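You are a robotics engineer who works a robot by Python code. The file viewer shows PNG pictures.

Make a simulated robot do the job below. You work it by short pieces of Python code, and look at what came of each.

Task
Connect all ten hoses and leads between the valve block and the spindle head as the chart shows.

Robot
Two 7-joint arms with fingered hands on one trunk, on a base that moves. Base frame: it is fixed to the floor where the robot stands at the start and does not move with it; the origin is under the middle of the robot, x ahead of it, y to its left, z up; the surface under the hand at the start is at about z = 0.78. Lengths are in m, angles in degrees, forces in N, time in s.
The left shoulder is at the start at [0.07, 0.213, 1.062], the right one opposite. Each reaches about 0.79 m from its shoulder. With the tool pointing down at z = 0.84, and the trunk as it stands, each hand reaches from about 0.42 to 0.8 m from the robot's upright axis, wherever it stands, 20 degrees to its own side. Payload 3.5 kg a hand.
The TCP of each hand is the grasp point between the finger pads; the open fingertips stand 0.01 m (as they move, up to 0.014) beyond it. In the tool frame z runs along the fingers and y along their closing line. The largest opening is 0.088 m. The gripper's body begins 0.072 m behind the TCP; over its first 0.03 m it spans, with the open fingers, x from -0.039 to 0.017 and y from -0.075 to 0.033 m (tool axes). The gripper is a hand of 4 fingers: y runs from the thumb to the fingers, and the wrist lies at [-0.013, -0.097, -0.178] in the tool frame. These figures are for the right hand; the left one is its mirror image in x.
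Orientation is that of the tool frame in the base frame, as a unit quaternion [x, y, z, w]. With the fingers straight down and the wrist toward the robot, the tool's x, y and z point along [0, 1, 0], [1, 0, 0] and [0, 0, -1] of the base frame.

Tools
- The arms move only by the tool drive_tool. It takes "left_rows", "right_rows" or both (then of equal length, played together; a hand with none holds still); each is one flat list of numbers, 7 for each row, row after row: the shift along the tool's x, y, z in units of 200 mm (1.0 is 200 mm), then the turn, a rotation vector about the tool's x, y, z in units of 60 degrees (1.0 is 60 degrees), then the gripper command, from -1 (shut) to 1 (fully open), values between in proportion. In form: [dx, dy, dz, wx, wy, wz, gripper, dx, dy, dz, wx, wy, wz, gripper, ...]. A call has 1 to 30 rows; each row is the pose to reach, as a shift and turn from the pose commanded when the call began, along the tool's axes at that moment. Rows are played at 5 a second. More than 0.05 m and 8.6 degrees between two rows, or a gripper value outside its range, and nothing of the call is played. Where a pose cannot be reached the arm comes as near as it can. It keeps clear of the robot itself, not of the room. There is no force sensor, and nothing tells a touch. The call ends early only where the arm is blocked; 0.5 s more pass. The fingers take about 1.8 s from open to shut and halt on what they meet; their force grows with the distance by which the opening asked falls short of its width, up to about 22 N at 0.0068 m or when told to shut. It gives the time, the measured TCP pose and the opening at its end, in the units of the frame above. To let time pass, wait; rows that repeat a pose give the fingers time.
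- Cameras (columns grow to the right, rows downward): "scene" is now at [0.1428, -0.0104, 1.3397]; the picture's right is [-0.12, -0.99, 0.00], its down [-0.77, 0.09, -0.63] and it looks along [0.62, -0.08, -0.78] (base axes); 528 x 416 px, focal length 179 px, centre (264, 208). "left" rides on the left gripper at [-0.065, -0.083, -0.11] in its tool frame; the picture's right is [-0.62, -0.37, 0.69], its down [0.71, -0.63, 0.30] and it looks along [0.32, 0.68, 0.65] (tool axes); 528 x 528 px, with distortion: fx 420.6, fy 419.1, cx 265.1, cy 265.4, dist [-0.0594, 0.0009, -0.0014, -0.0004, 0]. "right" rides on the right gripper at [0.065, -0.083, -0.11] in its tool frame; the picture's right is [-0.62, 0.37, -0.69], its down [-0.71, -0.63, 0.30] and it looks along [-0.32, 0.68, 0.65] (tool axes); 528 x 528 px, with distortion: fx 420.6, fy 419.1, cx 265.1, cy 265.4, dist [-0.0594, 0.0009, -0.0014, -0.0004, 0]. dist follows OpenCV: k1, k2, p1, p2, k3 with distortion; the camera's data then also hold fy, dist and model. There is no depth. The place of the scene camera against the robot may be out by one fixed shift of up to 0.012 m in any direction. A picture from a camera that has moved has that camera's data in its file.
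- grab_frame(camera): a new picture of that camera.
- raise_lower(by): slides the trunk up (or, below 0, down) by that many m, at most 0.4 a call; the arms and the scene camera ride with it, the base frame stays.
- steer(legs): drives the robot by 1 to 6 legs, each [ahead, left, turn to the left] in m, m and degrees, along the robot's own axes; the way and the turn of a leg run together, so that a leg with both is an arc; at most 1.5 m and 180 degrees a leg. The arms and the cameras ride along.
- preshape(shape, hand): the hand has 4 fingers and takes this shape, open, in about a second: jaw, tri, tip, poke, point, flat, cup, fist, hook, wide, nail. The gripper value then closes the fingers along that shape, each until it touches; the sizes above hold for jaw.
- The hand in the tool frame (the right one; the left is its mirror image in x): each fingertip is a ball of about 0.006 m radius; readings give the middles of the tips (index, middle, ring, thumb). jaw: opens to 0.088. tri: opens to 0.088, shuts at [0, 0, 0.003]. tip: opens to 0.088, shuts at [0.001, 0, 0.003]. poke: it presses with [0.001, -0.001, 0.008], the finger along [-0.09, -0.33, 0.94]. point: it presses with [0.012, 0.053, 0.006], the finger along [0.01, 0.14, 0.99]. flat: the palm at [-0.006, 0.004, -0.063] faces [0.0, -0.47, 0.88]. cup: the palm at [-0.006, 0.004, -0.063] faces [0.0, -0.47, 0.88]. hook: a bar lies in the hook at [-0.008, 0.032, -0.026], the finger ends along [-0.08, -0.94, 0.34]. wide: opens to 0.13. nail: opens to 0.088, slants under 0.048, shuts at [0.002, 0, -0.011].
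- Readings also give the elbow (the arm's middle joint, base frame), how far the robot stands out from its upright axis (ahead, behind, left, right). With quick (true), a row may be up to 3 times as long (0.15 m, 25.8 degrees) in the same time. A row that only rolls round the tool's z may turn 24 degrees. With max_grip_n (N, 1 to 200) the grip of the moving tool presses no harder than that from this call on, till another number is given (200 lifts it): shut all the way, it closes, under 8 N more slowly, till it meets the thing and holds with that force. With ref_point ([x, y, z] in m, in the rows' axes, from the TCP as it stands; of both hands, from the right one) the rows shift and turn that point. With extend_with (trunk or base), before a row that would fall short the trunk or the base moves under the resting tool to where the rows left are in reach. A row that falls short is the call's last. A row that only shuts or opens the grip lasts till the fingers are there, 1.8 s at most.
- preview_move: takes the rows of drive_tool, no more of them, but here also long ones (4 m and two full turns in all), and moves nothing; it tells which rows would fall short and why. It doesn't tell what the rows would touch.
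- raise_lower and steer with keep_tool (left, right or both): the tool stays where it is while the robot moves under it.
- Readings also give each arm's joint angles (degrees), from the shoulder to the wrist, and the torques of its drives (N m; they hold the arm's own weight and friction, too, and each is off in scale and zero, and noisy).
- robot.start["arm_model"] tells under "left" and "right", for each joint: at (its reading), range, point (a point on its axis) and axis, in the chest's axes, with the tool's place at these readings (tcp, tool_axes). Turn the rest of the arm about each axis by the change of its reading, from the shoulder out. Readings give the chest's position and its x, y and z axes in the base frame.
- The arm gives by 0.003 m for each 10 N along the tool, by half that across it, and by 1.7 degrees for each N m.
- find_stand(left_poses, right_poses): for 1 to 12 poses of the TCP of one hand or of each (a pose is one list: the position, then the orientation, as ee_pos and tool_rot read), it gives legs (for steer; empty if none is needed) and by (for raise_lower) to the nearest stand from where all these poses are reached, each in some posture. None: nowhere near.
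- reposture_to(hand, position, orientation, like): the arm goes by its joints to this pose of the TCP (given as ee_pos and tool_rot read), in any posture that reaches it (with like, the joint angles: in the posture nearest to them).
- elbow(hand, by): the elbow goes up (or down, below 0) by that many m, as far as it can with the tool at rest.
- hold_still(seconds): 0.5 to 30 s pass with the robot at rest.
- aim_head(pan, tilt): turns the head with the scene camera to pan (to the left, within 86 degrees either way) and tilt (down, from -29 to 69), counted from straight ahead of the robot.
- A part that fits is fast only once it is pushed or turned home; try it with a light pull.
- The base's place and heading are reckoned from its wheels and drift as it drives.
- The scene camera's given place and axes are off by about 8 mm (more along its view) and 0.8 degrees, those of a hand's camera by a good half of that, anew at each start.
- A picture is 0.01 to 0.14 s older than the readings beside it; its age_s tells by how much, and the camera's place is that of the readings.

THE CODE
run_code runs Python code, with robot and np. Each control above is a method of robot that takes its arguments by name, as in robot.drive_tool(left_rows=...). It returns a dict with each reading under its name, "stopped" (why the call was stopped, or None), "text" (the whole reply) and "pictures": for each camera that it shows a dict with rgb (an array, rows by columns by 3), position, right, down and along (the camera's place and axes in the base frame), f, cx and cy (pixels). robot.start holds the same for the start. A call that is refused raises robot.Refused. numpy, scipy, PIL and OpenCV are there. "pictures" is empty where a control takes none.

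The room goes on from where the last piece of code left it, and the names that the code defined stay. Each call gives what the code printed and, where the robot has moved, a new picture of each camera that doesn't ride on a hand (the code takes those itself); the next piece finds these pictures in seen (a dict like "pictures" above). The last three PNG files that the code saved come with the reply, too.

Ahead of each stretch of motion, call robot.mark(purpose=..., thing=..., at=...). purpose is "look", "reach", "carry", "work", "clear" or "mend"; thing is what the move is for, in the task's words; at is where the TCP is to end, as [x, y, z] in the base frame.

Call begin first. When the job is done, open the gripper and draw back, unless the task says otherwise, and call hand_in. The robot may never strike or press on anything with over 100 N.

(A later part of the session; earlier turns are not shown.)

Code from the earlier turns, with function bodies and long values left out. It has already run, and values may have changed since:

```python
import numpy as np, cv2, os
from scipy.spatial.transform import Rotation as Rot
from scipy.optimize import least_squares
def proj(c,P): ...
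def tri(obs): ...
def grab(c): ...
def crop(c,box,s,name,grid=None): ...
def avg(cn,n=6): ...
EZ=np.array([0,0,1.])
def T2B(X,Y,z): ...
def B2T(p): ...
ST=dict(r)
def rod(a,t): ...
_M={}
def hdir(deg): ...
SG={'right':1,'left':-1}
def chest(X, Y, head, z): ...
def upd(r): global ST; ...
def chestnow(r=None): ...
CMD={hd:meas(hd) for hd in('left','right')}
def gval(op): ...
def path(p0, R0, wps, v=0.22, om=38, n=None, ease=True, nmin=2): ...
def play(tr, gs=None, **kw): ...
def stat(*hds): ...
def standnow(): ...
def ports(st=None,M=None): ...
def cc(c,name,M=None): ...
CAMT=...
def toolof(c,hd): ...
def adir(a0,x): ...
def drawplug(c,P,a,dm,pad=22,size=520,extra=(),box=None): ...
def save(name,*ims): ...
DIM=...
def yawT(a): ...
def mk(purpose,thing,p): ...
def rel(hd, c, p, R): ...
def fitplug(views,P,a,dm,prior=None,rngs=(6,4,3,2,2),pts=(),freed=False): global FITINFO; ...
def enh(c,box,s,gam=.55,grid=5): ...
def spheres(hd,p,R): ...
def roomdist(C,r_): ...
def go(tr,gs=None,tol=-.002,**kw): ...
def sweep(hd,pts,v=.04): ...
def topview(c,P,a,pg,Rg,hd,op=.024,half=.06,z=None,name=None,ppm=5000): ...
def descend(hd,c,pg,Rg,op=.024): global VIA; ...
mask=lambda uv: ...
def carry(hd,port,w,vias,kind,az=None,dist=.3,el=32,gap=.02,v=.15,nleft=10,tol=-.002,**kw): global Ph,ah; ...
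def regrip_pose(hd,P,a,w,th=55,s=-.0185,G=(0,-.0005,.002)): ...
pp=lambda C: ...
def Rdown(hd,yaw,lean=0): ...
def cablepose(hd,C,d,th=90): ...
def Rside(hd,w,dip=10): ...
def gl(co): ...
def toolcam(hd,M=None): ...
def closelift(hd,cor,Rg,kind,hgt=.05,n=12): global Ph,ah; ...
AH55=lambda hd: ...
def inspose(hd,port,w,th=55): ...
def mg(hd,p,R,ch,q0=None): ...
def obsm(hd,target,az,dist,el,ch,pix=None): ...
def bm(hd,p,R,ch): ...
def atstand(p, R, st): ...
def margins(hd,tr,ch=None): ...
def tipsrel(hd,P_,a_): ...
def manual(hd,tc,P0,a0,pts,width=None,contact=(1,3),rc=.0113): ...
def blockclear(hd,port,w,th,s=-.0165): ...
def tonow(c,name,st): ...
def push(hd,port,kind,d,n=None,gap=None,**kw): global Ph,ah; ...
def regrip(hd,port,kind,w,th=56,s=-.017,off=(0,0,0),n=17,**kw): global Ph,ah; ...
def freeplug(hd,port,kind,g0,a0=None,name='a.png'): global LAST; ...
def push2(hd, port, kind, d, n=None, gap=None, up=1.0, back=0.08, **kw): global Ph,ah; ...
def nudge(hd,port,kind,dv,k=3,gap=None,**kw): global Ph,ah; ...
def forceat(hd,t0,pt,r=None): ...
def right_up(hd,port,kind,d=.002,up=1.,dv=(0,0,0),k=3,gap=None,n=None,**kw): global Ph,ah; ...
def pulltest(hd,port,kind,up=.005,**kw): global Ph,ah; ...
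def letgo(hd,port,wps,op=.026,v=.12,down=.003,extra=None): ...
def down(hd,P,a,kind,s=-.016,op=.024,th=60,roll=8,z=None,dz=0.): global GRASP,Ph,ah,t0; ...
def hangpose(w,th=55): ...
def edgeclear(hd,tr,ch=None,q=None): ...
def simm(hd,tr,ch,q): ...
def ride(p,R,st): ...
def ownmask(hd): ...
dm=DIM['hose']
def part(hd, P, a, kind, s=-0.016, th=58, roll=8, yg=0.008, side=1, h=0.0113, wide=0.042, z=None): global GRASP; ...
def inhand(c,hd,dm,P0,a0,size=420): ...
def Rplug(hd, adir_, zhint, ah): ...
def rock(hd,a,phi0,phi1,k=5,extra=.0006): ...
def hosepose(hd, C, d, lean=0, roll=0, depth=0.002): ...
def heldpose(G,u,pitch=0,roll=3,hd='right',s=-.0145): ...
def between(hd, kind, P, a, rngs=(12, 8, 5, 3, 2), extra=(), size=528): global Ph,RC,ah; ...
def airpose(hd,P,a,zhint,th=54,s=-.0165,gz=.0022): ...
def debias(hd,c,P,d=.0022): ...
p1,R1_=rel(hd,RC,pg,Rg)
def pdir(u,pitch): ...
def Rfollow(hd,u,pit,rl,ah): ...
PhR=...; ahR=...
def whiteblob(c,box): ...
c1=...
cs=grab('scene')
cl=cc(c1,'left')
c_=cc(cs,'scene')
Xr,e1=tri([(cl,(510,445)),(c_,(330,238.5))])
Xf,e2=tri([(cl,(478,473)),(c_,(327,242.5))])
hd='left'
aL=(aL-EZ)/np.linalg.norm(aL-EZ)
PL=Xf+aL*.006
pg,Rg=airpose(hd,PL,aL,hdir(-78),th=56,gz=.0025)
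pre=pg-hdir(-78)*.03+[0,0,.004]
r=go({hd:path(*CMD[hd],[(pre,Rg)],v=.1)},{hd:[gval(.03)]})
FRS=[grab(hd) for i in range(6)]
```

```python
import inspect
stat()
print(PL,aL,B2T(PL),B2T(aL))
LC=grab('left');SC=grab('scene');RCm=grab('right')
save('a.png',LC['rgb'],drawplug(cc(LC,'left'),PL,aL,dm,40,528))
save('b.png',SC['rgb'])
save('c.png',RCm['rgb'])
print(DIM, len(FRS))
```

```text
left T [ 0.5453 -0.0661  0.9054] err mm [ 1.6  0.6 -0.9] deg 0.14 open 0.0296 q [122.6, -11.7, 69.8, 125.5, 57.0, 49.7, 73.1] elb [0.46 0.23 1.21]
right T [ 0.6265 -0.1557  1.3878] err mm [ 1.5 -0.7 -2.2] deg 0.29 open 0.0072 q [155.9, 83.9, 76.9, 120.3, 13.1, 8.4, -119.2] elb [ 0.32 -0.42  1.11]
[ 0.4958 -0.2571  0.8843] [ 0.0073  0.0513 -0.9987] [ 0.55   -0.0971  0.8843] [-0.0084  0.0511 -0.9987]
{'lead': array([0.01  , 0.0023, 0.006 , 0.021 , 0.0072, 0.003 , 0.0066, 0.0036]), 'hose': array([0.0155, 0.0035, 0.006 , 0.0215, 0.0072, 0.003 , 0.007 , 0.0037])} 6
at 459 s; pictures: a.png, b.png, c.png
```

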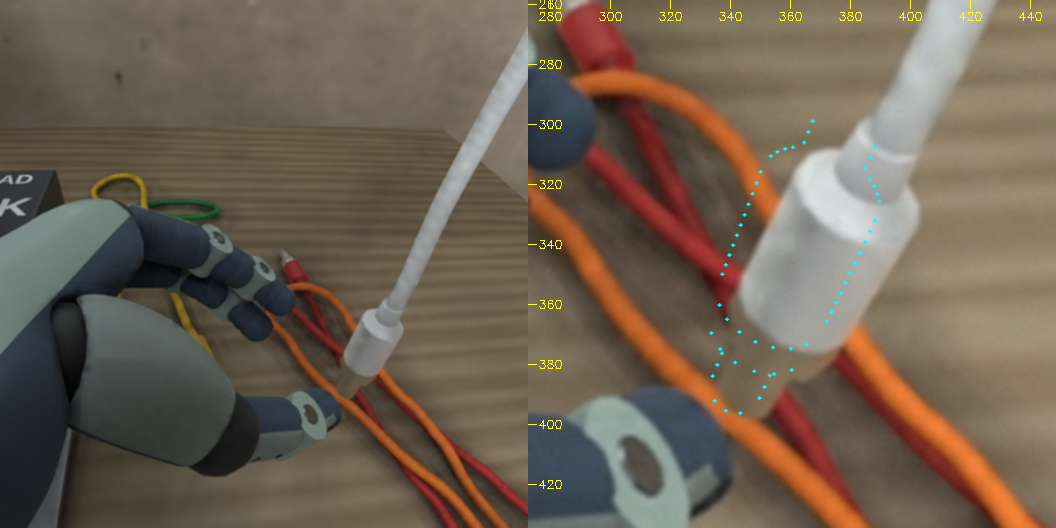

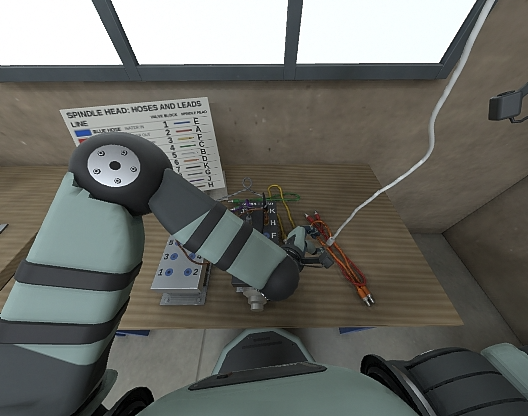

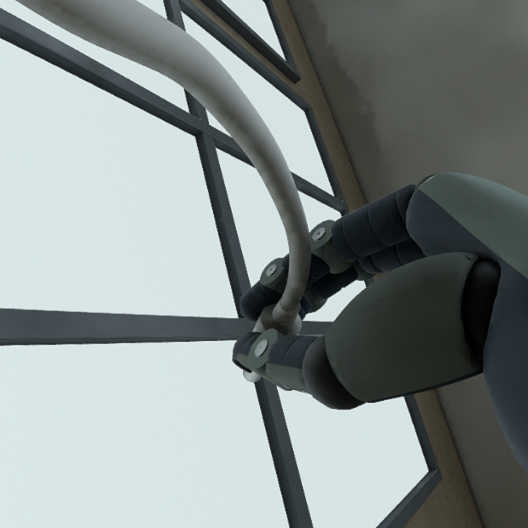

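```python
def quickfit(c1,P,a,pts,prior=None,rngs=(5,3,2)):
    # pts: [(s,uv)] rough picks -> first guess, then edges
    def res(x):
        P2=P+x[:3];a2=adir(a,x[3:]*30)
        return np.r_[np.concatenate([(proj(c1,P2+a2*s)-np.array(uv))/1. for s,uv in pts]),x[:3]/.01,(a2-a)/.15]
    s=least_squares(res,np.zeros(5),x_scale=.001);return P+s.x[:3],adir(a,s.x[3:]*30)
c1=cc(LC,'left')
P1,a1=quickfit(c1,PL,aL,[(-.0275,(382,324)),(-.006,(363,359)),(.0155,(344,391))])
P2,a2=fitplug([(c1,ownmask('left'),[])],P1,a1,dm,lambda P_,a_:np.r_[(P_-P1)/.01,(a_-a1)/.15],rngs=(5,3,2,2))
print(B2T(P1),B2T(a1),B2T(P2),B2T(a2),FITINFO)
ims=[drawplug(c1,P2,a2,dm,20,400)]
FRS=[grab('left') for i in range(8)]
res_=[]
for f in FRS:
    cf=cc(f,'left');P3,a3=fitplug([(cf,ownmask('left'),[])],P2,a2,dm,lambda P_,a_:np.r_[(P_-P2)/.005,(a_-a2)/.1],rngs=(12,8,5,3,2));res_.append(np.r_[P3,a3]);print(B2T(P3),B2T(a3),FITINFO,f.get('age_s'))
ims.append(drawplug(cf,P3,a3,dm,20,400))
cs=cc(SC,'scene');ims.append(drawplug(cs,P2,a2,dm,15,400))
save('a.png',*ims)
```

```text
[ 0.551  -0.101   0.8819] [-0.0017  0.1268 -0.9919] [ 0.5454 -0.0972  0.8915] [ 0.1018  0.0374 -0.9941] [46]
[ 0.5453 -0.0971  0.8917] [ 0.1069  0.0331 -0.9937] [47] 0.082
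[ 0.5454 -0.0971  0.8915] [ 0.1023  0.0382 -0.994 ] [47] 0.082
[ 0.5454 -0.0972  0.8915] [ 0.1031  0.0361 -0.994 ] [46] 0.082
[ 0.5453 -0.0971  0.8916] [ 0.1025  0.0373 -0.994 ] [47] 0.082
[ 0.5454 -0.0971  0.8916] [ 0.1055  0.0345 -0.9938] [47] 0.082
[ 0.5454 -0.0971  0.8916] [ 0.1035  0.0372 -0.9939] [47] 0.082
[ 0.5452 -0.0971  0.8918] [ 0.1047  0.0328 -0.994 ] [46] 0.082
[ 0.5453 -0.0971  0.8917] [ 0.1043  0.035  -0.9939] [47] 0.082
at 459 s; pictures: a.png
```

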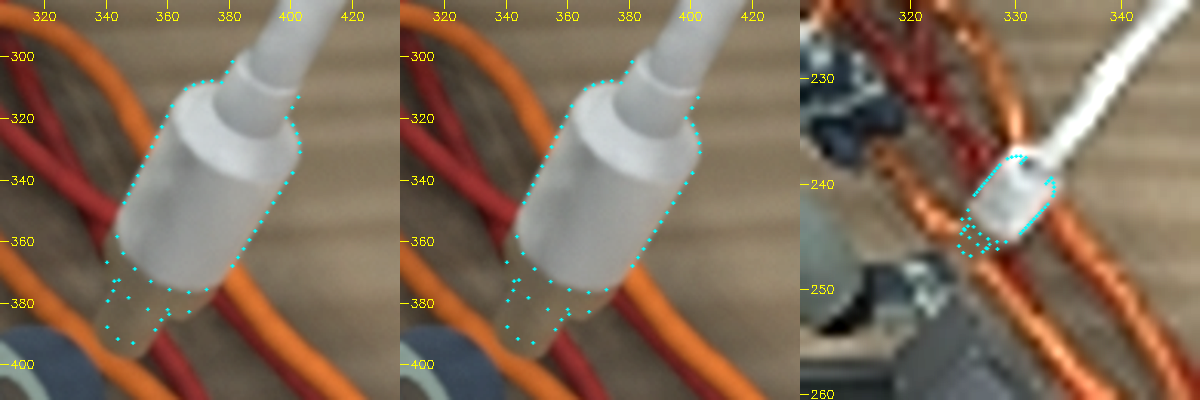

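```python
LA=avg('left',6);SA=avg('scene',6);c1=cc(LA,'left');cs=cc(SA,'scene')
print(B2T(c1['position']),B2T(cs['position']))
P3,a3=fitplug([(c1,ownmask('left'),['pin','tip']),(cs,None,['pin','tip','nut','ring','rear','relief'])],P2,a2,dm,None,rngs=(3,2,2),pts=[(c1,.0155,np.array([343.,392.]),.4)])
print(B2T(P3),B2T(a3),FITINFO)
P4,a4=fitplug([(c1,ownmask('left'),['pin','tip'])],P2,a2,dm,None,rngs=(3,2,2),pts=[(c1,.0155,np.array([343.,392.]),.4)])
print(B2T(P4),B2T(a4),FITINFO)
save('a.png',drawplug(c1,P3,a3,dm,15,500),drawplug(cs,P3,a3,dm,10,400),drawplug(c1,P4,a4,dm,15,500))
pt,Rt=toolof(LA,'left');print('tool',B2T(pt),Rt.T@(P3-pt),Rt.T@a3, yawT(Rt[:,2]))
```

```text
[ 0.4597 -0.0372  1.0206] [0.3144 0.0774 1.3382]
[ 0.5454 -0.0968  0.8899] [ 0.025   0.1107 -0.9935] [44, 22]
[ 0.5454 -0.0969  0.8898] [ 0.0246  0.111  -0.9935] [44]
tool [ 0.5453 -0.0666  0.9054] [-0.0054 -0.0063  0.033 ] [0.856  0.0479 0.5148] -77.91692652087717
at 459 s; pictures: a.png
```

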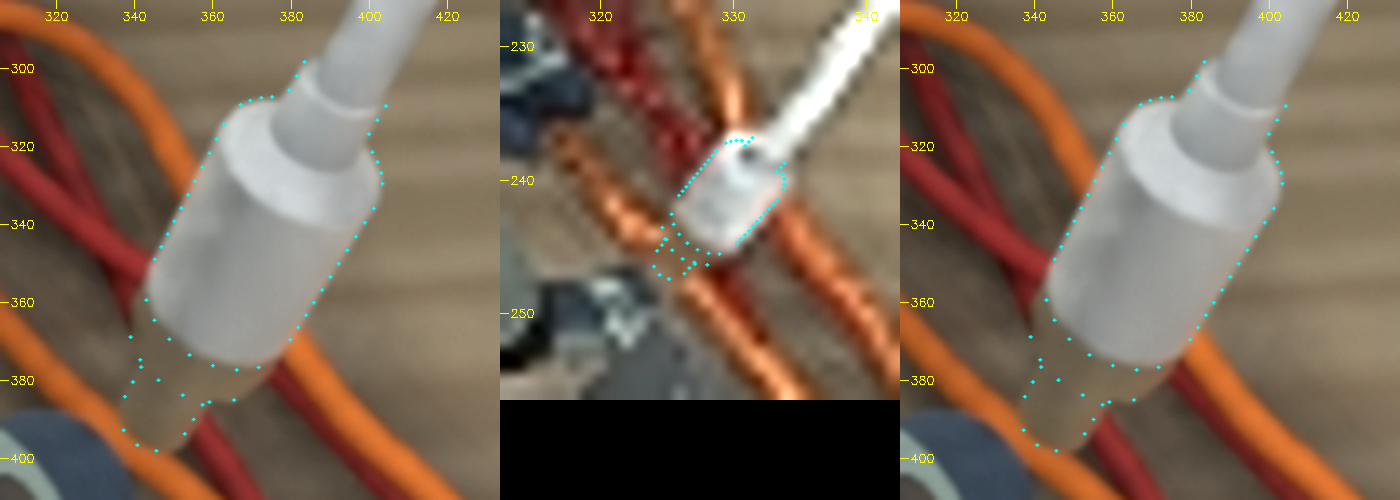

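```python
PL=debias('left',LA,P3);aL=a3
hd='left'
p,R=airpose(hd,PL,aL,hdir(-78),th=54,gz=.003)
p,R=rel(hd,LA,p,R)
print(B2T(p),B2T(CMD[hd][0]),np.degrees(Rot.from_matrix(R.T@CMD[hd][1]).magnitude()))
p0,R0=CMD[hd]
d=p-p0;print(R.T@d)
mid=p-R[:,2]*.014
tr=path(p0,R0,[(mid,R),(p,R)],v=.05,om=20)
mk('reach','white hose plug',p)
go({hd:tr},{hd:[gval(.03)]})
stat('left')
PL2,aL2=between(hd,'hose',PL,aL)
```

```text
[ 0.5443 -0.0973  0.9075] [ 0.5438 -0.0666  0.9063] 5.680320084669843
[-0.0212 -0.0058  0.0214]
rows 6 near: {}
left T [ 0.5475 -0.0974  0.9062] err mm [ 3.2 -0.2 -1.3] deg 0.19 open 0.0296 q [125.1, -18.7, 72.9, 117.9, 61.2, 42.2, 72.4] elb [0.45 0.19 1.21]
moved [-2.3 -0.   3. ] theta 53.5 ay 0.0 [35]
index s -19.0 e 4.4 y 26.0 r 26.4
middle s -7.9 e -4.1 y 25.6 r 25.9
thumb s -14.5 e -0.3 y -17.3 r 17.3
at 460 s; pictures: scene, a.png
```

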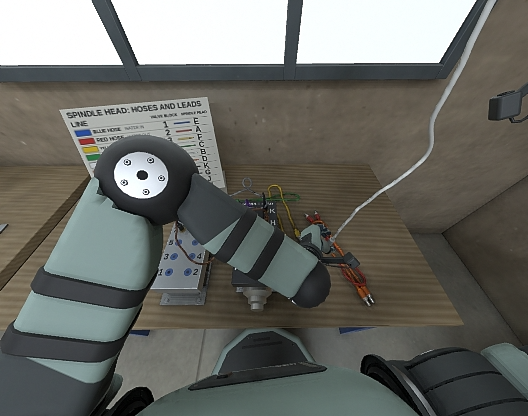

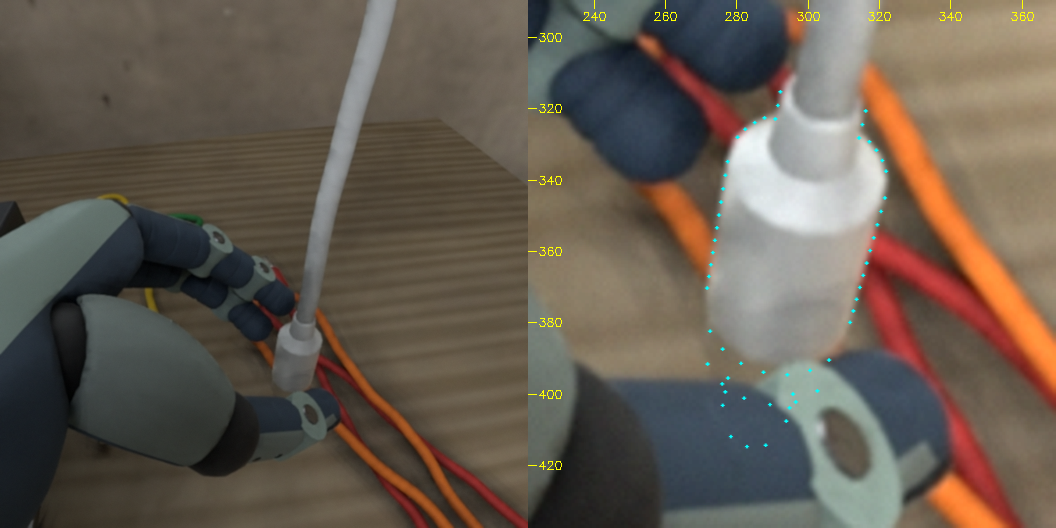

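```python
mk('reach','white hose plug',CMD['left'][0])
play({'left':[CMD['left']]*3},{'left':[gval(.02),gval(.012),-1]},max_grip_n=13)
stat()
LC=grab('left')
G=np.array([0,-.0003,.003]);t=np.radians(54);ahL=np.array([-np.sin(t)*SG['left'],0,np.cos(t)]);PhL=G+.0165*ahL
PhL,ahL,im=inhand(LC,'left',dm,PhL,ahL);tipsrel('left',PhL,ahL)
save('a.png',LC['rgb'],im)
```

```text
left T [ 0.5473 -0.0973  0.9063] err mm [ 3.1 -0.  -1.2] deg 0.19 open 0.0 q [125.1, -18.6, 72.9, 118.0, 61.2, 42.2, 72.4] elb [0.45 0.19 1.21]
right T [ 0.6263 -0.156   1.3878] err mm [ 1.3 -1.  -2.2] deg 0.29 open 0.0074 q [155.9, 83.9, 76.9, 120.3, 13.1, 8.4, -119.2] elb [ 0.32 -0.42  1.11]
axis at grip [-3.6 -0.4 -3.5] theta 72.5 [13]
index s -17.9 e 7.7 y 0.8 r 7.7
middle s -5.0 e 3.0 y 2.0 r 3.6
thumb s -11.7 e 4.4 y -1.5 r 4.6
at 464 s; pictures: scene, a.png
```

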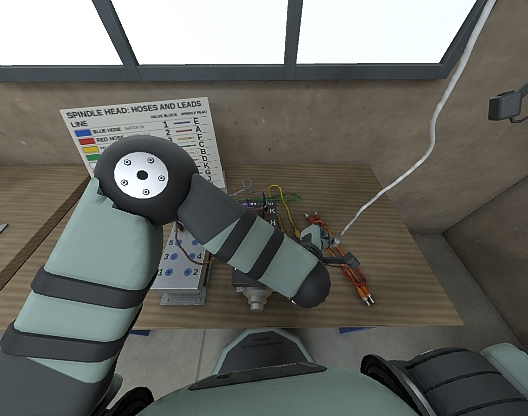

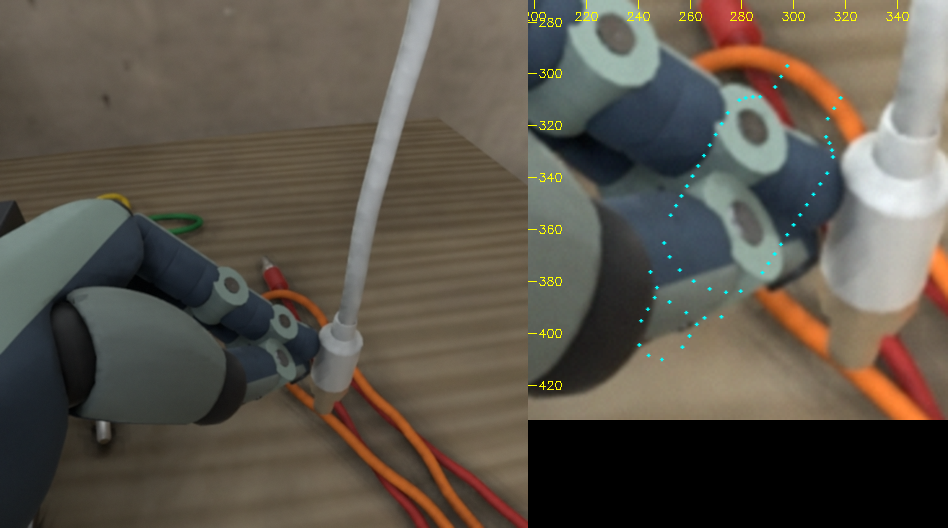

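```python
LA=avg('left',3);c1=cc(LA,'left');pt,Rt=toolof(LA,'left')
P1,a1=quickfit(c1,PL,aL,[(-.0275,(345,333)),(-.006,(330,374)),(.0155,(321,406))])
P5,a5=fitplug([(c1,ownmask('left'),['pin','tip'])],P1,a1,dm,None,rngs=(5,3,2,2),pts=[(c1,.0155,np.array([321.,406.]),.5)])
print(B2T(P5),B2T(a5),FITINFO,'vs',B2T(P3),B2T(PL2), 'tool',Rt.T@(P5-pt),Rt.T@a5)
tipsrel('left',Rt.T@(P5-pt),Rt.T@a5)
P5d=debias('left',LA,P5);tipsrel('left',Rt.T@(P5d-pt),Rt.T@a5)
print(ST['left_fingertips'],ST['time'] if 'time' in ST else ST.keys())
save('a.png',drawplug(c1,P5,a5,dm,25,528))
```

```text
[ 0.5555 -0.1174  0.8739] [-0.1993  0.2229 -0.9542] [12] vs [ 0.5454 -0.0968  0.8899] [ 0.5442 -0.0977  0.8912] tool [0.0096 0.002  0.0394] [ 0.8746 -0.1945  0.4441]
index s -28.9 e -24.7 y -7.4 r 25.8
middle s -17.5 e -31.5 y -3.8 r 31.7
thumb s -23.1 e -29.0 y -8.5 r 30.2
index s -30.3 e -25.9 y -8.7 r 27.3
middle s -18.9 e -32.6 y -5.1 r 33.0
thumb s -24.4 e -30.2 y -9.8 r 31.7
[[-0.0058, 0.0004, 0.0039], [0.0079, 0.0017, 0.0033], [0.0209, -0.0055, -0.0489], [0.0011, -0.0018, 0.0026]] dict_keys(['stopped', 'text', 'time_s', 'left_ee_pos', 'left_tool_rot', 'left_opening', 'left_shape', 'left_fingertips', 'left_joint angles', 'left_joint torques', 'left_elbow', 'right_ee_pos', 'right_tool_rot', 'right_opening', 'right_shape', 'right_fingertips', 'right_joint angles', 'right_joint torques', 'right_elbow', "left joints allow a turn about the tool's z of", 'trunk travel left (down, up)', 'robot x, y, heading', 'stands out', 'chest position', 'chest axes', 'head pan, tilt', 'pictures'])
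at 466 s; pictures: a.png
```

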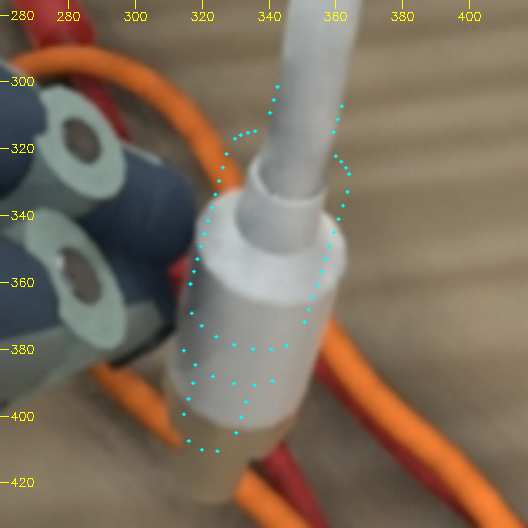

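```python
LA=grab('left');RCm=grab('right');c1=cc(LA,'left');pt,Rt=toolof(LA,'left')
save('a.png',LA['rgb'],crop(LA,(270,300,400,430),4,None,20))
save('b.png',RCm['rgb'],crop(RCm,(210,270,340,400),4,None,20))
print(robot.grab_frame(camera='left')['text'][:900])
```

```text
taken
at 466 s; pictures: a.png, b.png
```

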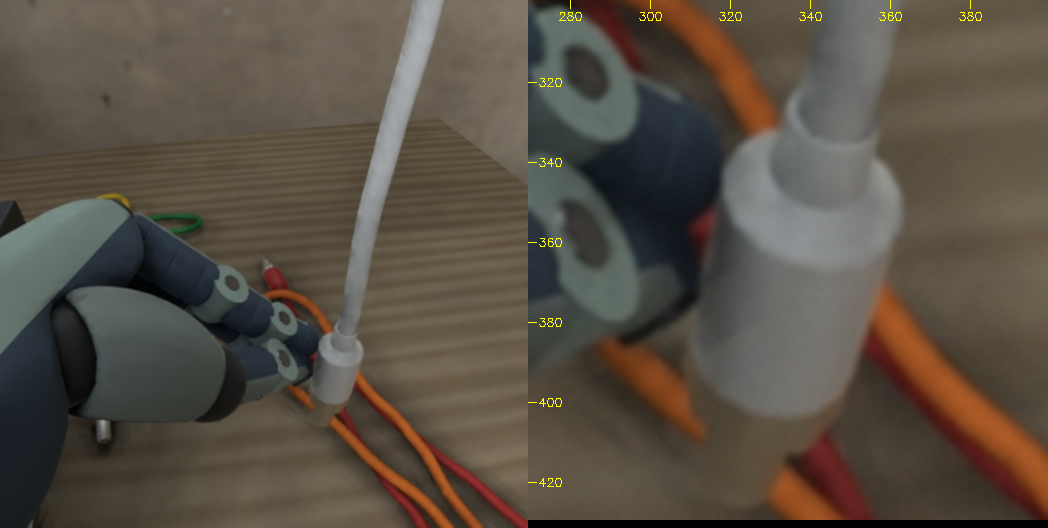

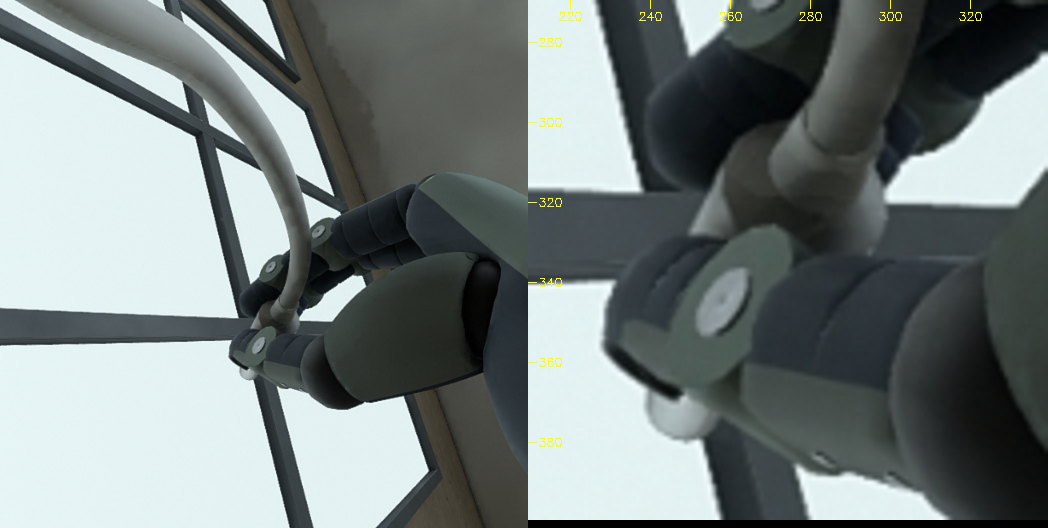

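```python
LA=avg('left',4);SA=avg('scene',4);c1=cc(LA,'left');cs=cc(SA,'scene')
P1,a1=quickfit(c1,P3,a3,[(-.0275,(341,349)),(-.006,(328,388)),(.0155,(320,419))])
P5,a5=fitplug([(c1,ownmask('left'),['pin','tip'])],P1,a1,dm,None,rngs=(5,3,2,2),pts=[(c1,.0155,np.array([320.,419.]),.5)])
print(B2T(P5),B2T(a5),FITINFO,'vs',B2T(P3),B2T(PL2), 'tool',Rt.T@(P5-pt),Rt.T@a5)
tipsrel('left',Rt.T@(P5-pt),Rt.T@a5)
P5d=debias('left',LA,P5);tipsrel('left',Rt.T@(P5d-pt),Rt.T@a5)
save('a.png',drawplug(c1,P5,a5,dm,25,528),drawplug(cs,P5,a5,dm,15,528))
```

```text
[ 0.5382 -0.1101  0.8896] [ 0.017   0.0849 -0.9962] [9] vs [ 0.5454 -0.0968  0.8899] [ 0.5442 -0.0977  0.8912] tool [ 0.0047 -0.0127  0.0205] [ 0.7914 -0.0135  0.6112]
index s -18.6 e -6.7 y 12.8 r 14.5
middle s -8.1 e -15.6 y 14.3 r 21.1
thumb s -13.9 e -12.0 y 10.7 r 16.1
index s -20.4 e -7.5 y 11.9 r 14.1
middle s -9.9 e -16.4 y 13.4 r 21.1
thumb s -15.7 e -12.8 y 9.8 r 16.1
at 466 s; pictures: a.png
```

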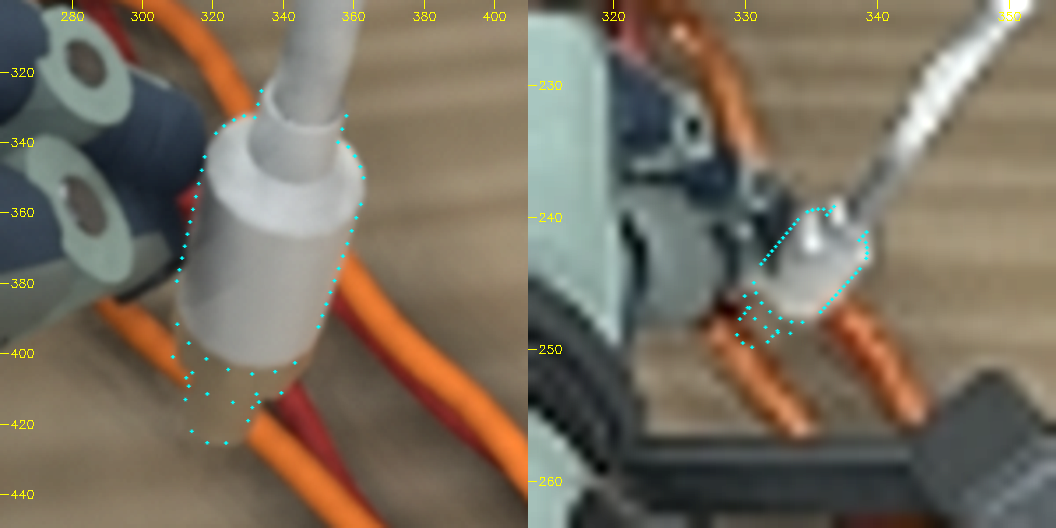

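```python
p0,R0=CMD['left'];p1=p0+T2B(np.array([.009,.021,0.]))-T2B(np.zeros(3))
print(B2T(p0),B2T(p1))
tr=path(p0,R0,[(p1,R0)],n=13);tr+= [tr[-1]]*3
mk('mend','white hose plug',p1)
go({'left':tr},{'left':[-1]*12+[gval(.012),gval(.022),gval(.032),gval(.032)]})
def track(hd,P,a,n=6,dt=0):
    out=[]
    for i in range(n):
        f=grab(hd);out.append(f)
    return out
FRS=track('left',0,0,8)
save('a.png',*[crop(f,(270,270,430,430),2,None,20) for f in FRS[:4]]);save('b.png',*[crop(f,(270,270,430,430),2,None,20) for f in FRS[4:]])
```

```text
Traceback (most recent call last):
  File "code259", line 1, in <module>
    p0,R0=CMD['left'];p1=p0+T2B(np.array([.009,.021,0.]))-T2B(np.zeros(3))
                            ~~~^^^^^^^^^^^^^^^^^^^^^^^^^^
TypeError: T2B() missing 2 required positional arguments: 'Y' and 'z'
at 466 s; pictures: none, as the robot has not moved
```

```python
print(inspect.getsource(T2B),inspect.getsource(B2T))
p0,R0=CMD['left'];p1=p0+T2B(.009,.021,0.)-T2B(0,0,0)
print(B2T(p0),B2T(p1))
tr=path(p0,R0,[(p1,R0)],n=13);tr+= [tr[-1]]*3
mk('mend','white hose plug',p1)
go({'left':tr},{'left':[-1]*12+[gval(.012),gval(.022),gval(.032),gval(.032)]})
FRS=[grab('left') for i in range(8)]
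save('a.png',*[crop(f,(270,270,430,430),2,None,20) for f in FRS[:4]]);save('b.png',*[crop(f,(270,270,430,430),2,None,20) for f in FRS[4:]])
```

```text
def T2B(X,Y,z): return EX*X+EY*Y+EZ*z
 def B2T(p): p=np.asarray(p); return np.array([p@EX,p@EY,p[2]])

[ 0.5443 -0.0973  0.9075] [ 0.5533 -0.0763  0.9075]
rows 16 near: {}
at 471 s; pictures: scene, a.png, b.png
```

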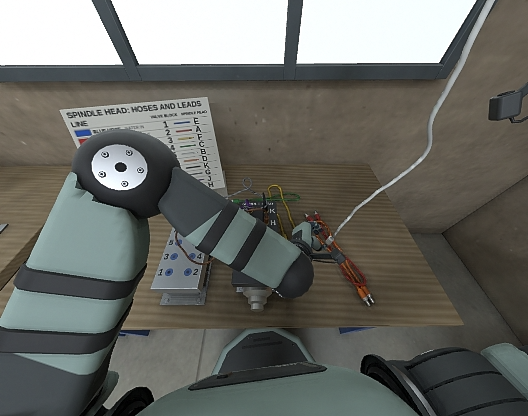

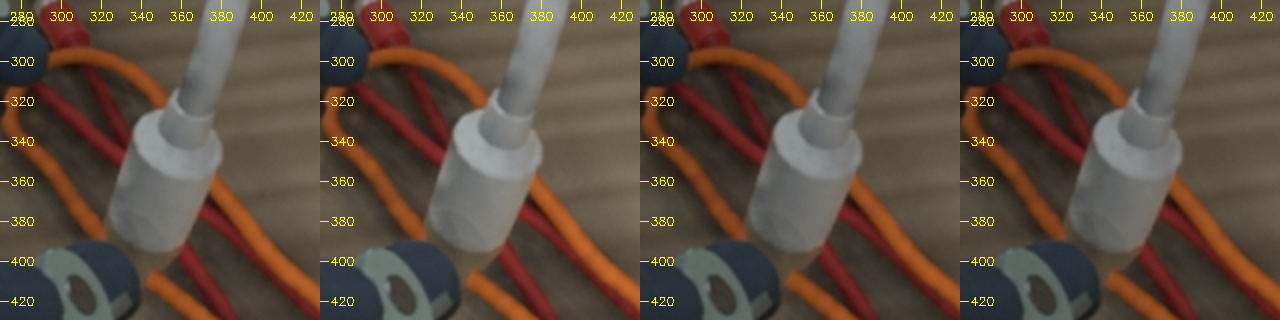

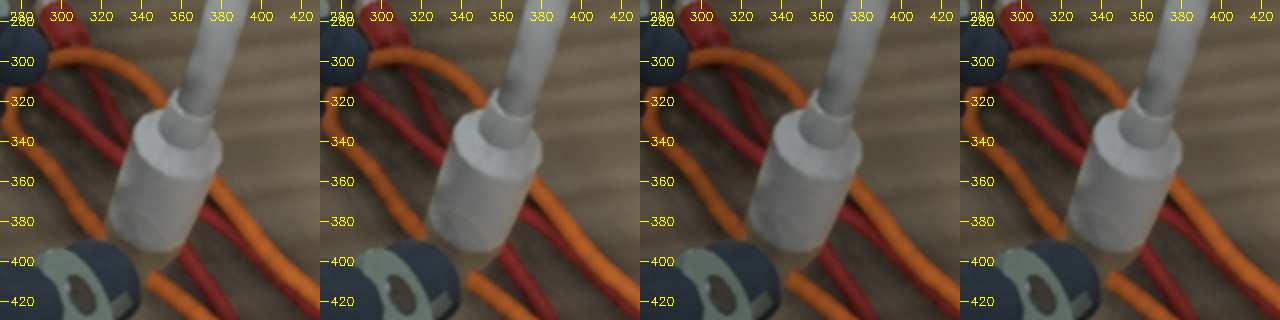

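```python
def fitL(f,P,a):
    cf=cc(f,'left');return fitplug([(cf,ownmask('left'),['pin','tip','nut'])],P,a,dm,lambda P_,a_:np.r_[(P_-P)/.006,(a_-a3)/.03],rngs=(10,6,4,3,2))
c1=cc(FRS[-1],'left');P1,a1=quickfit(c1,P3,a3,[(-.0275,(362,343)),(-.006,(344,379))])
P6,a6=fitL(FRS[-1],P1,a3);print(B2T(P6),B2T(a6),FITINFO);ims=[drawplug(c1,P6,a6,dm,20,300)]
for i in range(3):
    r=upd(robot.hold_still(seconds=.5));f=grab('left');P6,a6=fitL(f,P6,a6);print(r['time_s'],B2T(P6),B2T(a6),FITINFO);ims.append(drawplug(cc(f,'left'),P6,a6,dm,20,300))
save('a.png',*ims)
```

```text
[ 0.5467 -0.0941  0.8913] [ 0.0105  0.1289 -0.9916] [35]
471.2 [ 0.5467 -0.0939  0.8916] [ 0.0124  0.1271 -0.9918] [36]
472.2 [ 0.5465 -0.092   0.8924] [ 0.0276  0.1195 -0.9925] [34]
472.9 [ 0.5459 -0.0925  0.8925] [ 0.0279  0.1161 -0.9928] [33]
at 473 s; pictures: scene, a.png
```

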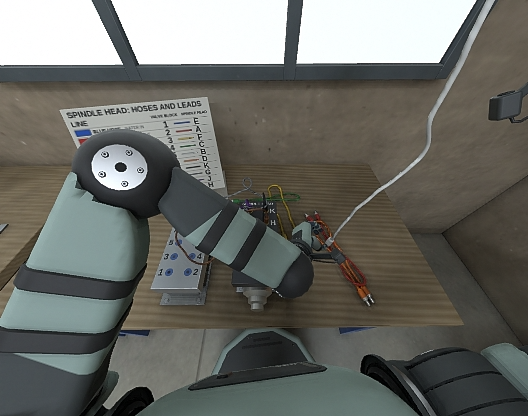

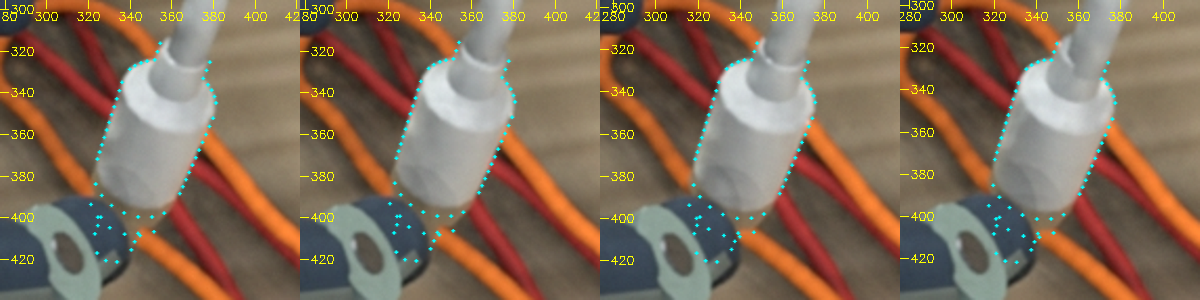

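```python
PL=T2B(.5497,-.0958,.8865);aL=T2B(.02,.118,-.993);aL/=np.linalg.norm(aL)
hd='left';LA=grab('left')
p,R=airpose(hd,PL,aL,hdir(-78),th=54,gz=.002)
p,R=rel(hd,LA,p,R)
p0,R0=CMD[hd];print(B2T(p),B2T(p0),R.T@(p-p0));stat('left')
e_=np.cross(aL,R[:,1]);e_*=np.sign(e_@R[:,2])
mid=p-e_*.011
tr=path(p0,R0,[(mid,R),(p,R)],v=.03,om=20)
mk('reach','white hose plug',p)
go({hd:tr},{hd:[gval(.032)]*(len(tr)-2)+[gval(.027),gval(.022)]})
stat('left')
PL2,aL2=between(hd,'hose',PL,aL)
```

```text
[ 0.5466 -0.0971  0.9051] [ 0.5533 -0.0763  0.9075] [-0.0114 -0.0109  0.0154]
left T [ 0.5553 -0.0751  0.9064] err mm [ 2.   1.2 -1.1] deg 0.19 open 0.032 q [124.8, -14.5, 70.9, 120.9, 58.5, 43.7, 69.7] elb [0.46 0.22 1.21]
rows 7 near: {}
left T [ 0.5504 -0.0982  0.904 ] err mm [ 3.8 -1.1 -1.1] deg 0.16 open 0.0224 q [124.8, -18.7, 72.2, 117.4, 60.2, 42.4, 71.5] elb [0.45 0.2  1.21]
moved [-4.6  1.5  5.7] theta 54.0 ay 0.01 [32]
index s -16.5 e 9.0 y 20.7 r 22.5
middle s -5.4 e 0.1 y 19.2 r 19.2
thumb s -12.2 e 2.8 y -13.2 r 13.5
at 476 s; pictures: scene, a.png
```

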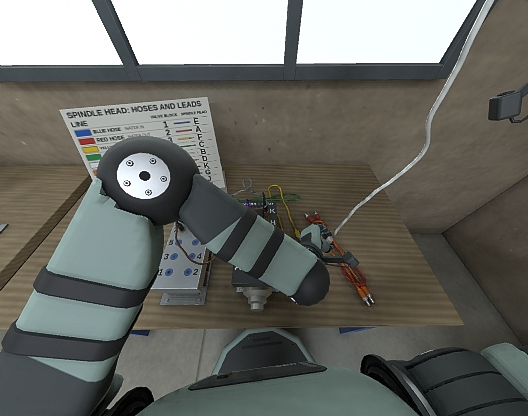

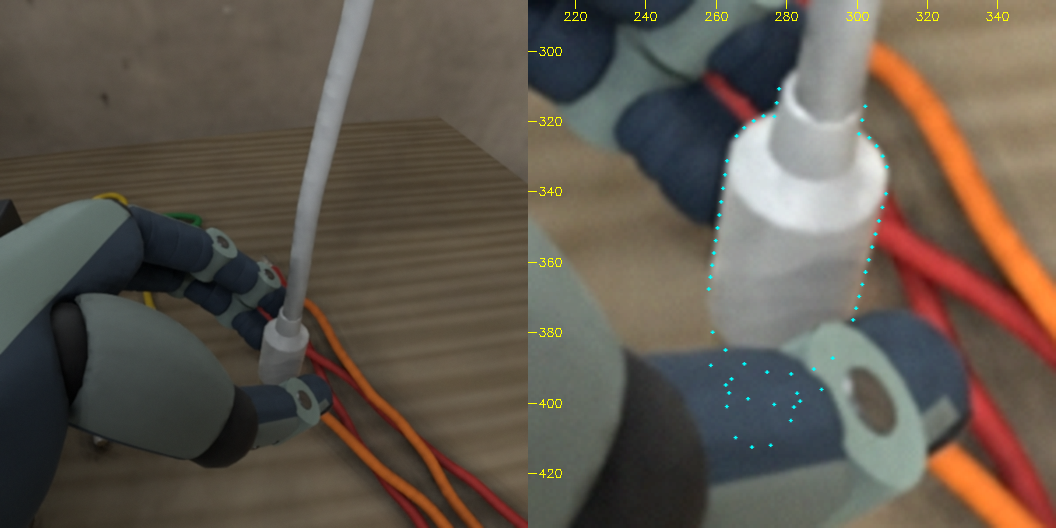

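```python
play({'left':[CMD['left']]*3},{'left':[gval(.017),gval(.012),-1]},max_grip_n=6)
stat('left');L1=grab('left')
if ST['left_opening']>.005:
    play({'left':[CMD['left']]*2},{'left':[-1]},max_grip_n=13)
stat()
LC=grab('left')
G=np.array([0,-.0003,.002]);t=np.radians(54);ahL=np.array([-np.sin(t)*SG['left'],0,np.cos(t)]);PhL=G+.0155*ahL
PhL,ahL,im=inhand(LC,'left',dm,PhL,ahL);tipsrel('left',PhL,ahL)
save('a.png',LC['rgb'],im,crop(L1,(220,280,350,410),3,None,20))
```

```text
left T [ 0.5503 -0.0981  0.904 ] err mm [ 3.7 -1.  -1.1] deg 0.16 open 0.0136 q [124.8, -18.7, 72.2, 117.4, 60.3, 42.4, 71.6] elb [0.45 0.2  1.21]
left T [ 0.5503 -0.0981  0.904 ] err mm [ 3.7 -1.  -1.1] deg 0.16 open 0.0114 q [124.8, -18.7, 72.2, 117.4, 60.3, 42.4, 71.6] elb [0.45 0.2  1.21]
right T [ 0.6264 -0.156   1.3878] err mm [ 1.4 -1.  -2.2] deg 0.29 open 0.0084 q [155.9, 83.9, 76.9, 120.3, 13.1, 8.4, -119.2] elb [ 0.32 -0.42  1.11]
axis at grip [-1.5  0.3 -1.6] theta 51.2 [23]
index s -19.5 e 6.4 y 9.4 r 11.4
middle s -8.3 e -1.9 y 11.2 r 11.3
thumb s -14.6 e 1.3 y -10.3 r 10.4
at 479 s; pictures: scene, a.png
```

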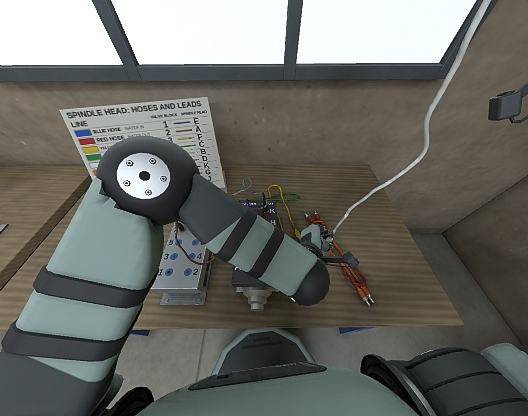

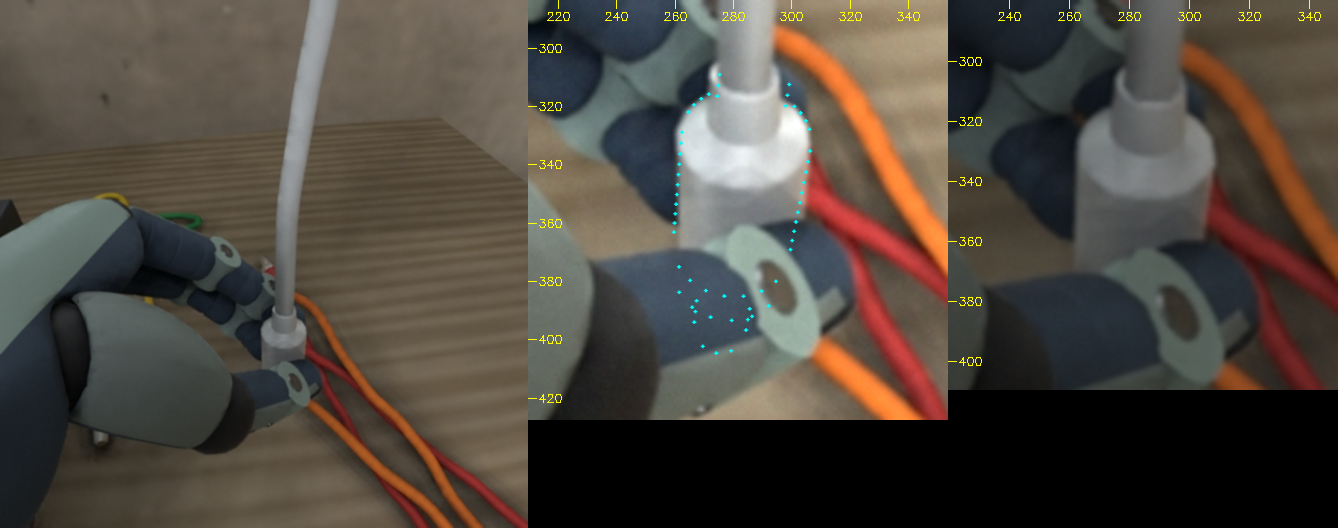

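```python
print({k:B2T(v) for k,v in ports().items()})
```

```text
{'1': array([0.4811, 0.3328, 0.8594]), '2': array([0.4813, 0.2826, 0.8594]), '3': array([0.5252, 0.333 , 0.8594]), '4': array([0.5254, 0.2829, 0.8594]), '5': array([0.5693, 0.3333, 0.8594]), '6': array([0.5695, 0.2831, 0.8594]), '7': array([0.6133, 0.3335, 0.8594]), '8': array([0.6136, 0.2834, 0.8594]), '9': array([0.6574, 0.3338, 0.8594]), '10': array([0.6577, 0.2836, 0.8594]), 'A': array([0.4821, 0.1222, 0.8956]), 'B': array([0.4824, 0.072 , 0.8956]), 'C': array([0.5262, 0.1224, 0.8956]), 'D': array([0.5264, 0.0723, 0.8956]), 'E': array([0.5703, 0.1227, 0.8955]), 'F': array([0.5705, 0.0725, 0.8955]), 'G': array([0.6144, 0.123 , 0.8955]), 'H': array([0.6146, 0.0728, 0.8955]), 'J': array([0.6584, 0.1232, 0.8955]), 'K': array([0.6587, 0.0731, 0.8955])}
at 479 s; pictures: none, as the robot has not moved
```

```python
import time
print(standnow(),{hd:np.degrees(_M[hd][1]).round() .tolist() for hd in _M})
Pp=ports();tt=time.time()
for st in [(-.12,.2,0),(-.06,.25,5),(-.06,.15,0),(-.06,.2,-10),(0,.2,0),(0,.29,13),(0,.12,-12),(-.06,.1,-5)]:
    ch=chest(*st,1.06)
    print(st,'L5',[bm('left',*inspose('left','5',w,50),ch) for w in(-15,-30,-45,-60,-75)],'Robs',[obsm('right',Pp['5'],az,.33,30,ch) for az in(-100,-115,-130,-145)],
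      'RB54',[bm('right',*inspose('right','B',w,54),ch) for w in(30,50,70,90)],'RB35',[bm('right',*inspose('right','B',w,35),ch) for w in(30,50,70,90)],round(time.time()-tt))
```

```text
(np.float64(0.16395090617475117), np.float64(0.07307174805954718), np.float64(5.699999999999999), 1.0612) {'left': [[-66.0, 170.0], [-23.0, 147.0], [-147.0, 147.0], [2.0, 144.0], [-84.0, 84.0], [-115.0, 115.0], [-172.0, 172.0]], 'right': [[-66.0, 170.0], [-23.0, 147.0], [-147.0, 147.0], [2.0, 144.0], [-84.0, 84.0], [-115.0, 115.0], [-172.0, 172.0]]}
(-0.12, 0.2, 0) L5 [21, 35, 52, 57, 58] Robs [28, 59, 56, 46] RB54 [26, 30, 37, 51] RB35 [26, 38, 41, 50] 2
(-0.06, 0.25, 5) L5 [9, 23, 41, 48, 53] Robs [51, 58, 38, 24] RB54 [11, 12, 22, 34] RB35 [19, 18, 22, 32] 4
(-0.06, 0.15, 0) L5 [23, 39, 38, 42, 51] Robs [31, 44, 48, 39] RB54 [16, 19, 22, 35] RB35 [20, 27, 27, 33] 6
(-0.06, 0.2, -10) L5 [21, 32, 30, 32, 39] Robs [22, 33, 48, 41] RB54 [20, 25, 31, 44] RB35 [21, 33, 35, 43] 8
(0, 0.2, 0) L5 [15, 24, 25, 26, 34] Robs [47, 49, 28, 21] RB54 [5, 3, 9, 22] RB35 [13, 9, 11, 19] 10
(0, 0.29, 13) L5 [-99, 10, 27, 38, 43] Robs [57, 39, 18, -99] RB54 [-99, -99, 8, 21] RB35 [-99, -99, 5, 17] 13
(0, 0.12, -12) L5 [16, 14, 15, 21, 31] Robs [18, 31, 40, 32] RB54 [3, 19, 20, 30] RB35 [7, 22, 26, 31] 15
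(-0.06, 0.1, -5) L5 [30, 34, 35, 40, 50] Robs [17, 40, 41, 35] RB54 [9, 28, 29, 39] RB35 [10, 25, 35, 40] 17
at 479 s; pictures: none, as the robot has not moved
```

```python
HP={'left':(PhL.copy(),ahL.copy()),'right':(PhR.copy(),ahR.copy())}
def plugpts(hd,p,R):
    P_,a_=HP[hd];return np.array([p+R@(P_+a_*s) for s in(.0135,.006,-.004,-.015,-.025)]),np.array([.004,.004,.0075,.0075,.0075])
def obsopts(hd,target,az,dist,el,pix,ch,rolls=range(0,360,10)):
    t,Rc=CAMT[hd];cp=target+dist*(hdir(az)*np.cos(np.radians(el))+EZ*np.sin(np.radians(el)))
    vt=Rc@np.array([(pix[0]-265)/420,(pix[1]-265)/420,1.]);vt/=np.linalg.norm(vt);vw=(target-cp)/np.linalg.norm(target-cp)
    Ra=Rot.align_vectors([vw],[vt])[0].as_matrix();Rs=[rod(vw,np.radians(a))@Ra for a in rolls]
    return [(cp-R@t,R) for R in Rs]
ST1=(-.12,.2,0);ch=chest(*ST1,1.06);Q=ports()['5']+[0,0,.015]
for az in(-125,-140,-155):
  for dist,el in((.33,35),(.36,35),(.33,42)):
    for pix in((135,235),(135,330)):
        o=obsopts('right',Q,az,dist,el,pix,ch);p,R=min(o,key=lambda pr:(pr[1]@np.array([-.8,0,.6]))[2])
        C,r_=spheres('right',p,R);C2,r2=plugpts('right',p,R);rd=roomdist(np.vstack([C,C2]),np.r_[r_,r2])
        print(az,dist,el,pix,B2T(p).round(3),'a',B2T(R@ahR).round(2),'w',round(yawT(R[:,2])),'m',bm('right',p,R,ch),{k:round(v*1e3) for k,v in rd.items() if v<.08})
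p,R=CMD['right'];print('now right: a',B2T(R@ahR).round(2),'axes',[B2T(R[:,i]).round(2) for i in range(3)])
# clearance of the ride
s0=np.array(standnow()[:3]);w_=9
for f in np.linspace(0,1,11):
    st=s0+(np.array(ST1)-s0)*f;p,R=ride(*CMD['left'],st);C,r_=spheres('left',p,R);C2,r2=plugpts('left',p,R);print(round(f,1),B2T(p).round(3),{k:round(v*1e3) for k,v in roomdist(np.vstack([C,C2]),np.r_[r_,r2]).items() if v<.08})
```

```text
-125 0.33 35 (135, 235) [0.483 0.171 0.941] a [-0.11  0.33 -0.94] w 100 m 57 {'spindle': 26, 'plugs': 75}
-125 0.33 35 (135, 330) [0.505 0.181 0.963] a [ 0.07  0.44 -0.89] w 90 m 57 {'spindle': 50, 'plugs': 67}
-125 0.36 35 (135, 235) [0.469 0.151 0.958] a [-0.11  0.33 -0.94] w 100 m 52 {'spindle': 25}
-125 0.36 35 (135, 330) [0.491 0.161 0.98 ] a [ 0.07  0.44 -0.89] w 90 m 52 {'spindle': 52}
-125 0.33 42 (135, 235) [0.493 0.177 0.965] a [-0.14  0.19 -0.97] w 105 m 51 {'spindle': 40, 'plugs': 76}
-125 0.33 42 (135, 330) [0.51 0.19 0.98] a [-0.02  0.38 -0.93] w 92 m 54 {'spindle': 66, 'plugs': 75}
-140 0.33 35 (135, 235) [0.448 0.196 0.943] a [ 0.01  0.29 -0.96] w 86 m 38 {'valve': 64, 'spindle': 39}
-140 0.33 35 (135, 330) [0.469 0.202 0.964] a [ 0.19  0.4  -0.9 ] w 76 m 38 {'valve': 77, 'spindle': 58}
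-140 0.36 35 (135, 235) [0.429 0.18  0.96 ] a [ 0.01  0.29 -0.96] w 86 m 33 {'spindle': 43}
-140 0.36 35 (135, 330) [0.45  0.187 0.981] a [ 0.19  0.4  -0.9 ] w 76 m 32 {'spindle': 66}
-140 0.33 42 (135, 235) [0.452 0.204 0.963] a [-0.1   0.26 -0.96] w 89 m 43 {'valve': 76, 'spindle': 59}
-140 0.33 42 (135, 330) [0.477 0.21  0.982] a [ 0.09  0.34 -0.93] w 78 m 42 {'spindle': 78}
-155 0.33 35 (135, 235) [0.413 0.236 0.941] a [ 0.07  0.35 -0.93] w 70 m 28 {'valve': 49, 'spindle': 49}
-155 0.33 35 (135, 330) [0.438 0.233 0.964] a [ 0.28  0.34 -0.9 ] w 60 m 29 {'valve': 67, 'spindle': 67}
-155 0.36 35 (135, 235) [0.391 0.226 0.958] a [ 0.07  0.35 -0.93] w 70 m 22 {'valve': 76, 'spindle': 70}
-155 0.36 35 (135, 330) [0.416 0.223 0.981] a [ 0.28  0.34 -0.9 ] w 60 m 23 {}
-155 0.33 42 (135, 235) [0.427 0.235 0.966] a [-0.02  0.2  -0.98] w 76 m 36 {'valve': 68, 'spindle': 75}
-155 0.33 42 (135, 330) [0.449 0.238 0.983] a [ 0.18  0.29 -0.94] w 63 m 35 {}
now right: a [ 0.79 -0.3   0.54] axes [array([ 0.04,  0.7 , -0.71]), array([-0.21,  0.7 ,  0.68]), array([0.98, 0.12, 0.17])]
0.0 [ 0.543 -0.097  0.906] {'spindle': 58}
0.1 [ 0.513 -0.088  0.906] {'spindle': 53}
0.2 [ 0.483 -0.079  0.906] {'spindle': 51}
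0.3 [ 0.453 -0.07   0.906] {'spindle': 44}
0.4 [ 0.422 -0.061  0.906] {'spindle': 39}
0.5 [ 0.392 -0.052  0.906] {'spindle': 40}
0.6 [ 0.362 -0.043  0.906] {'spindle': 56}
0.7 [ 0.332 -0.034  0.906] {}
0.8 [ 0.301 -0.025  0.906] {}
0.9 [ 0.271 -0.016  0.906] {}
1.0 [ 0.24  -0.007  0.906] {}
at 479 s; pictures: none, as the robot has not moved
```

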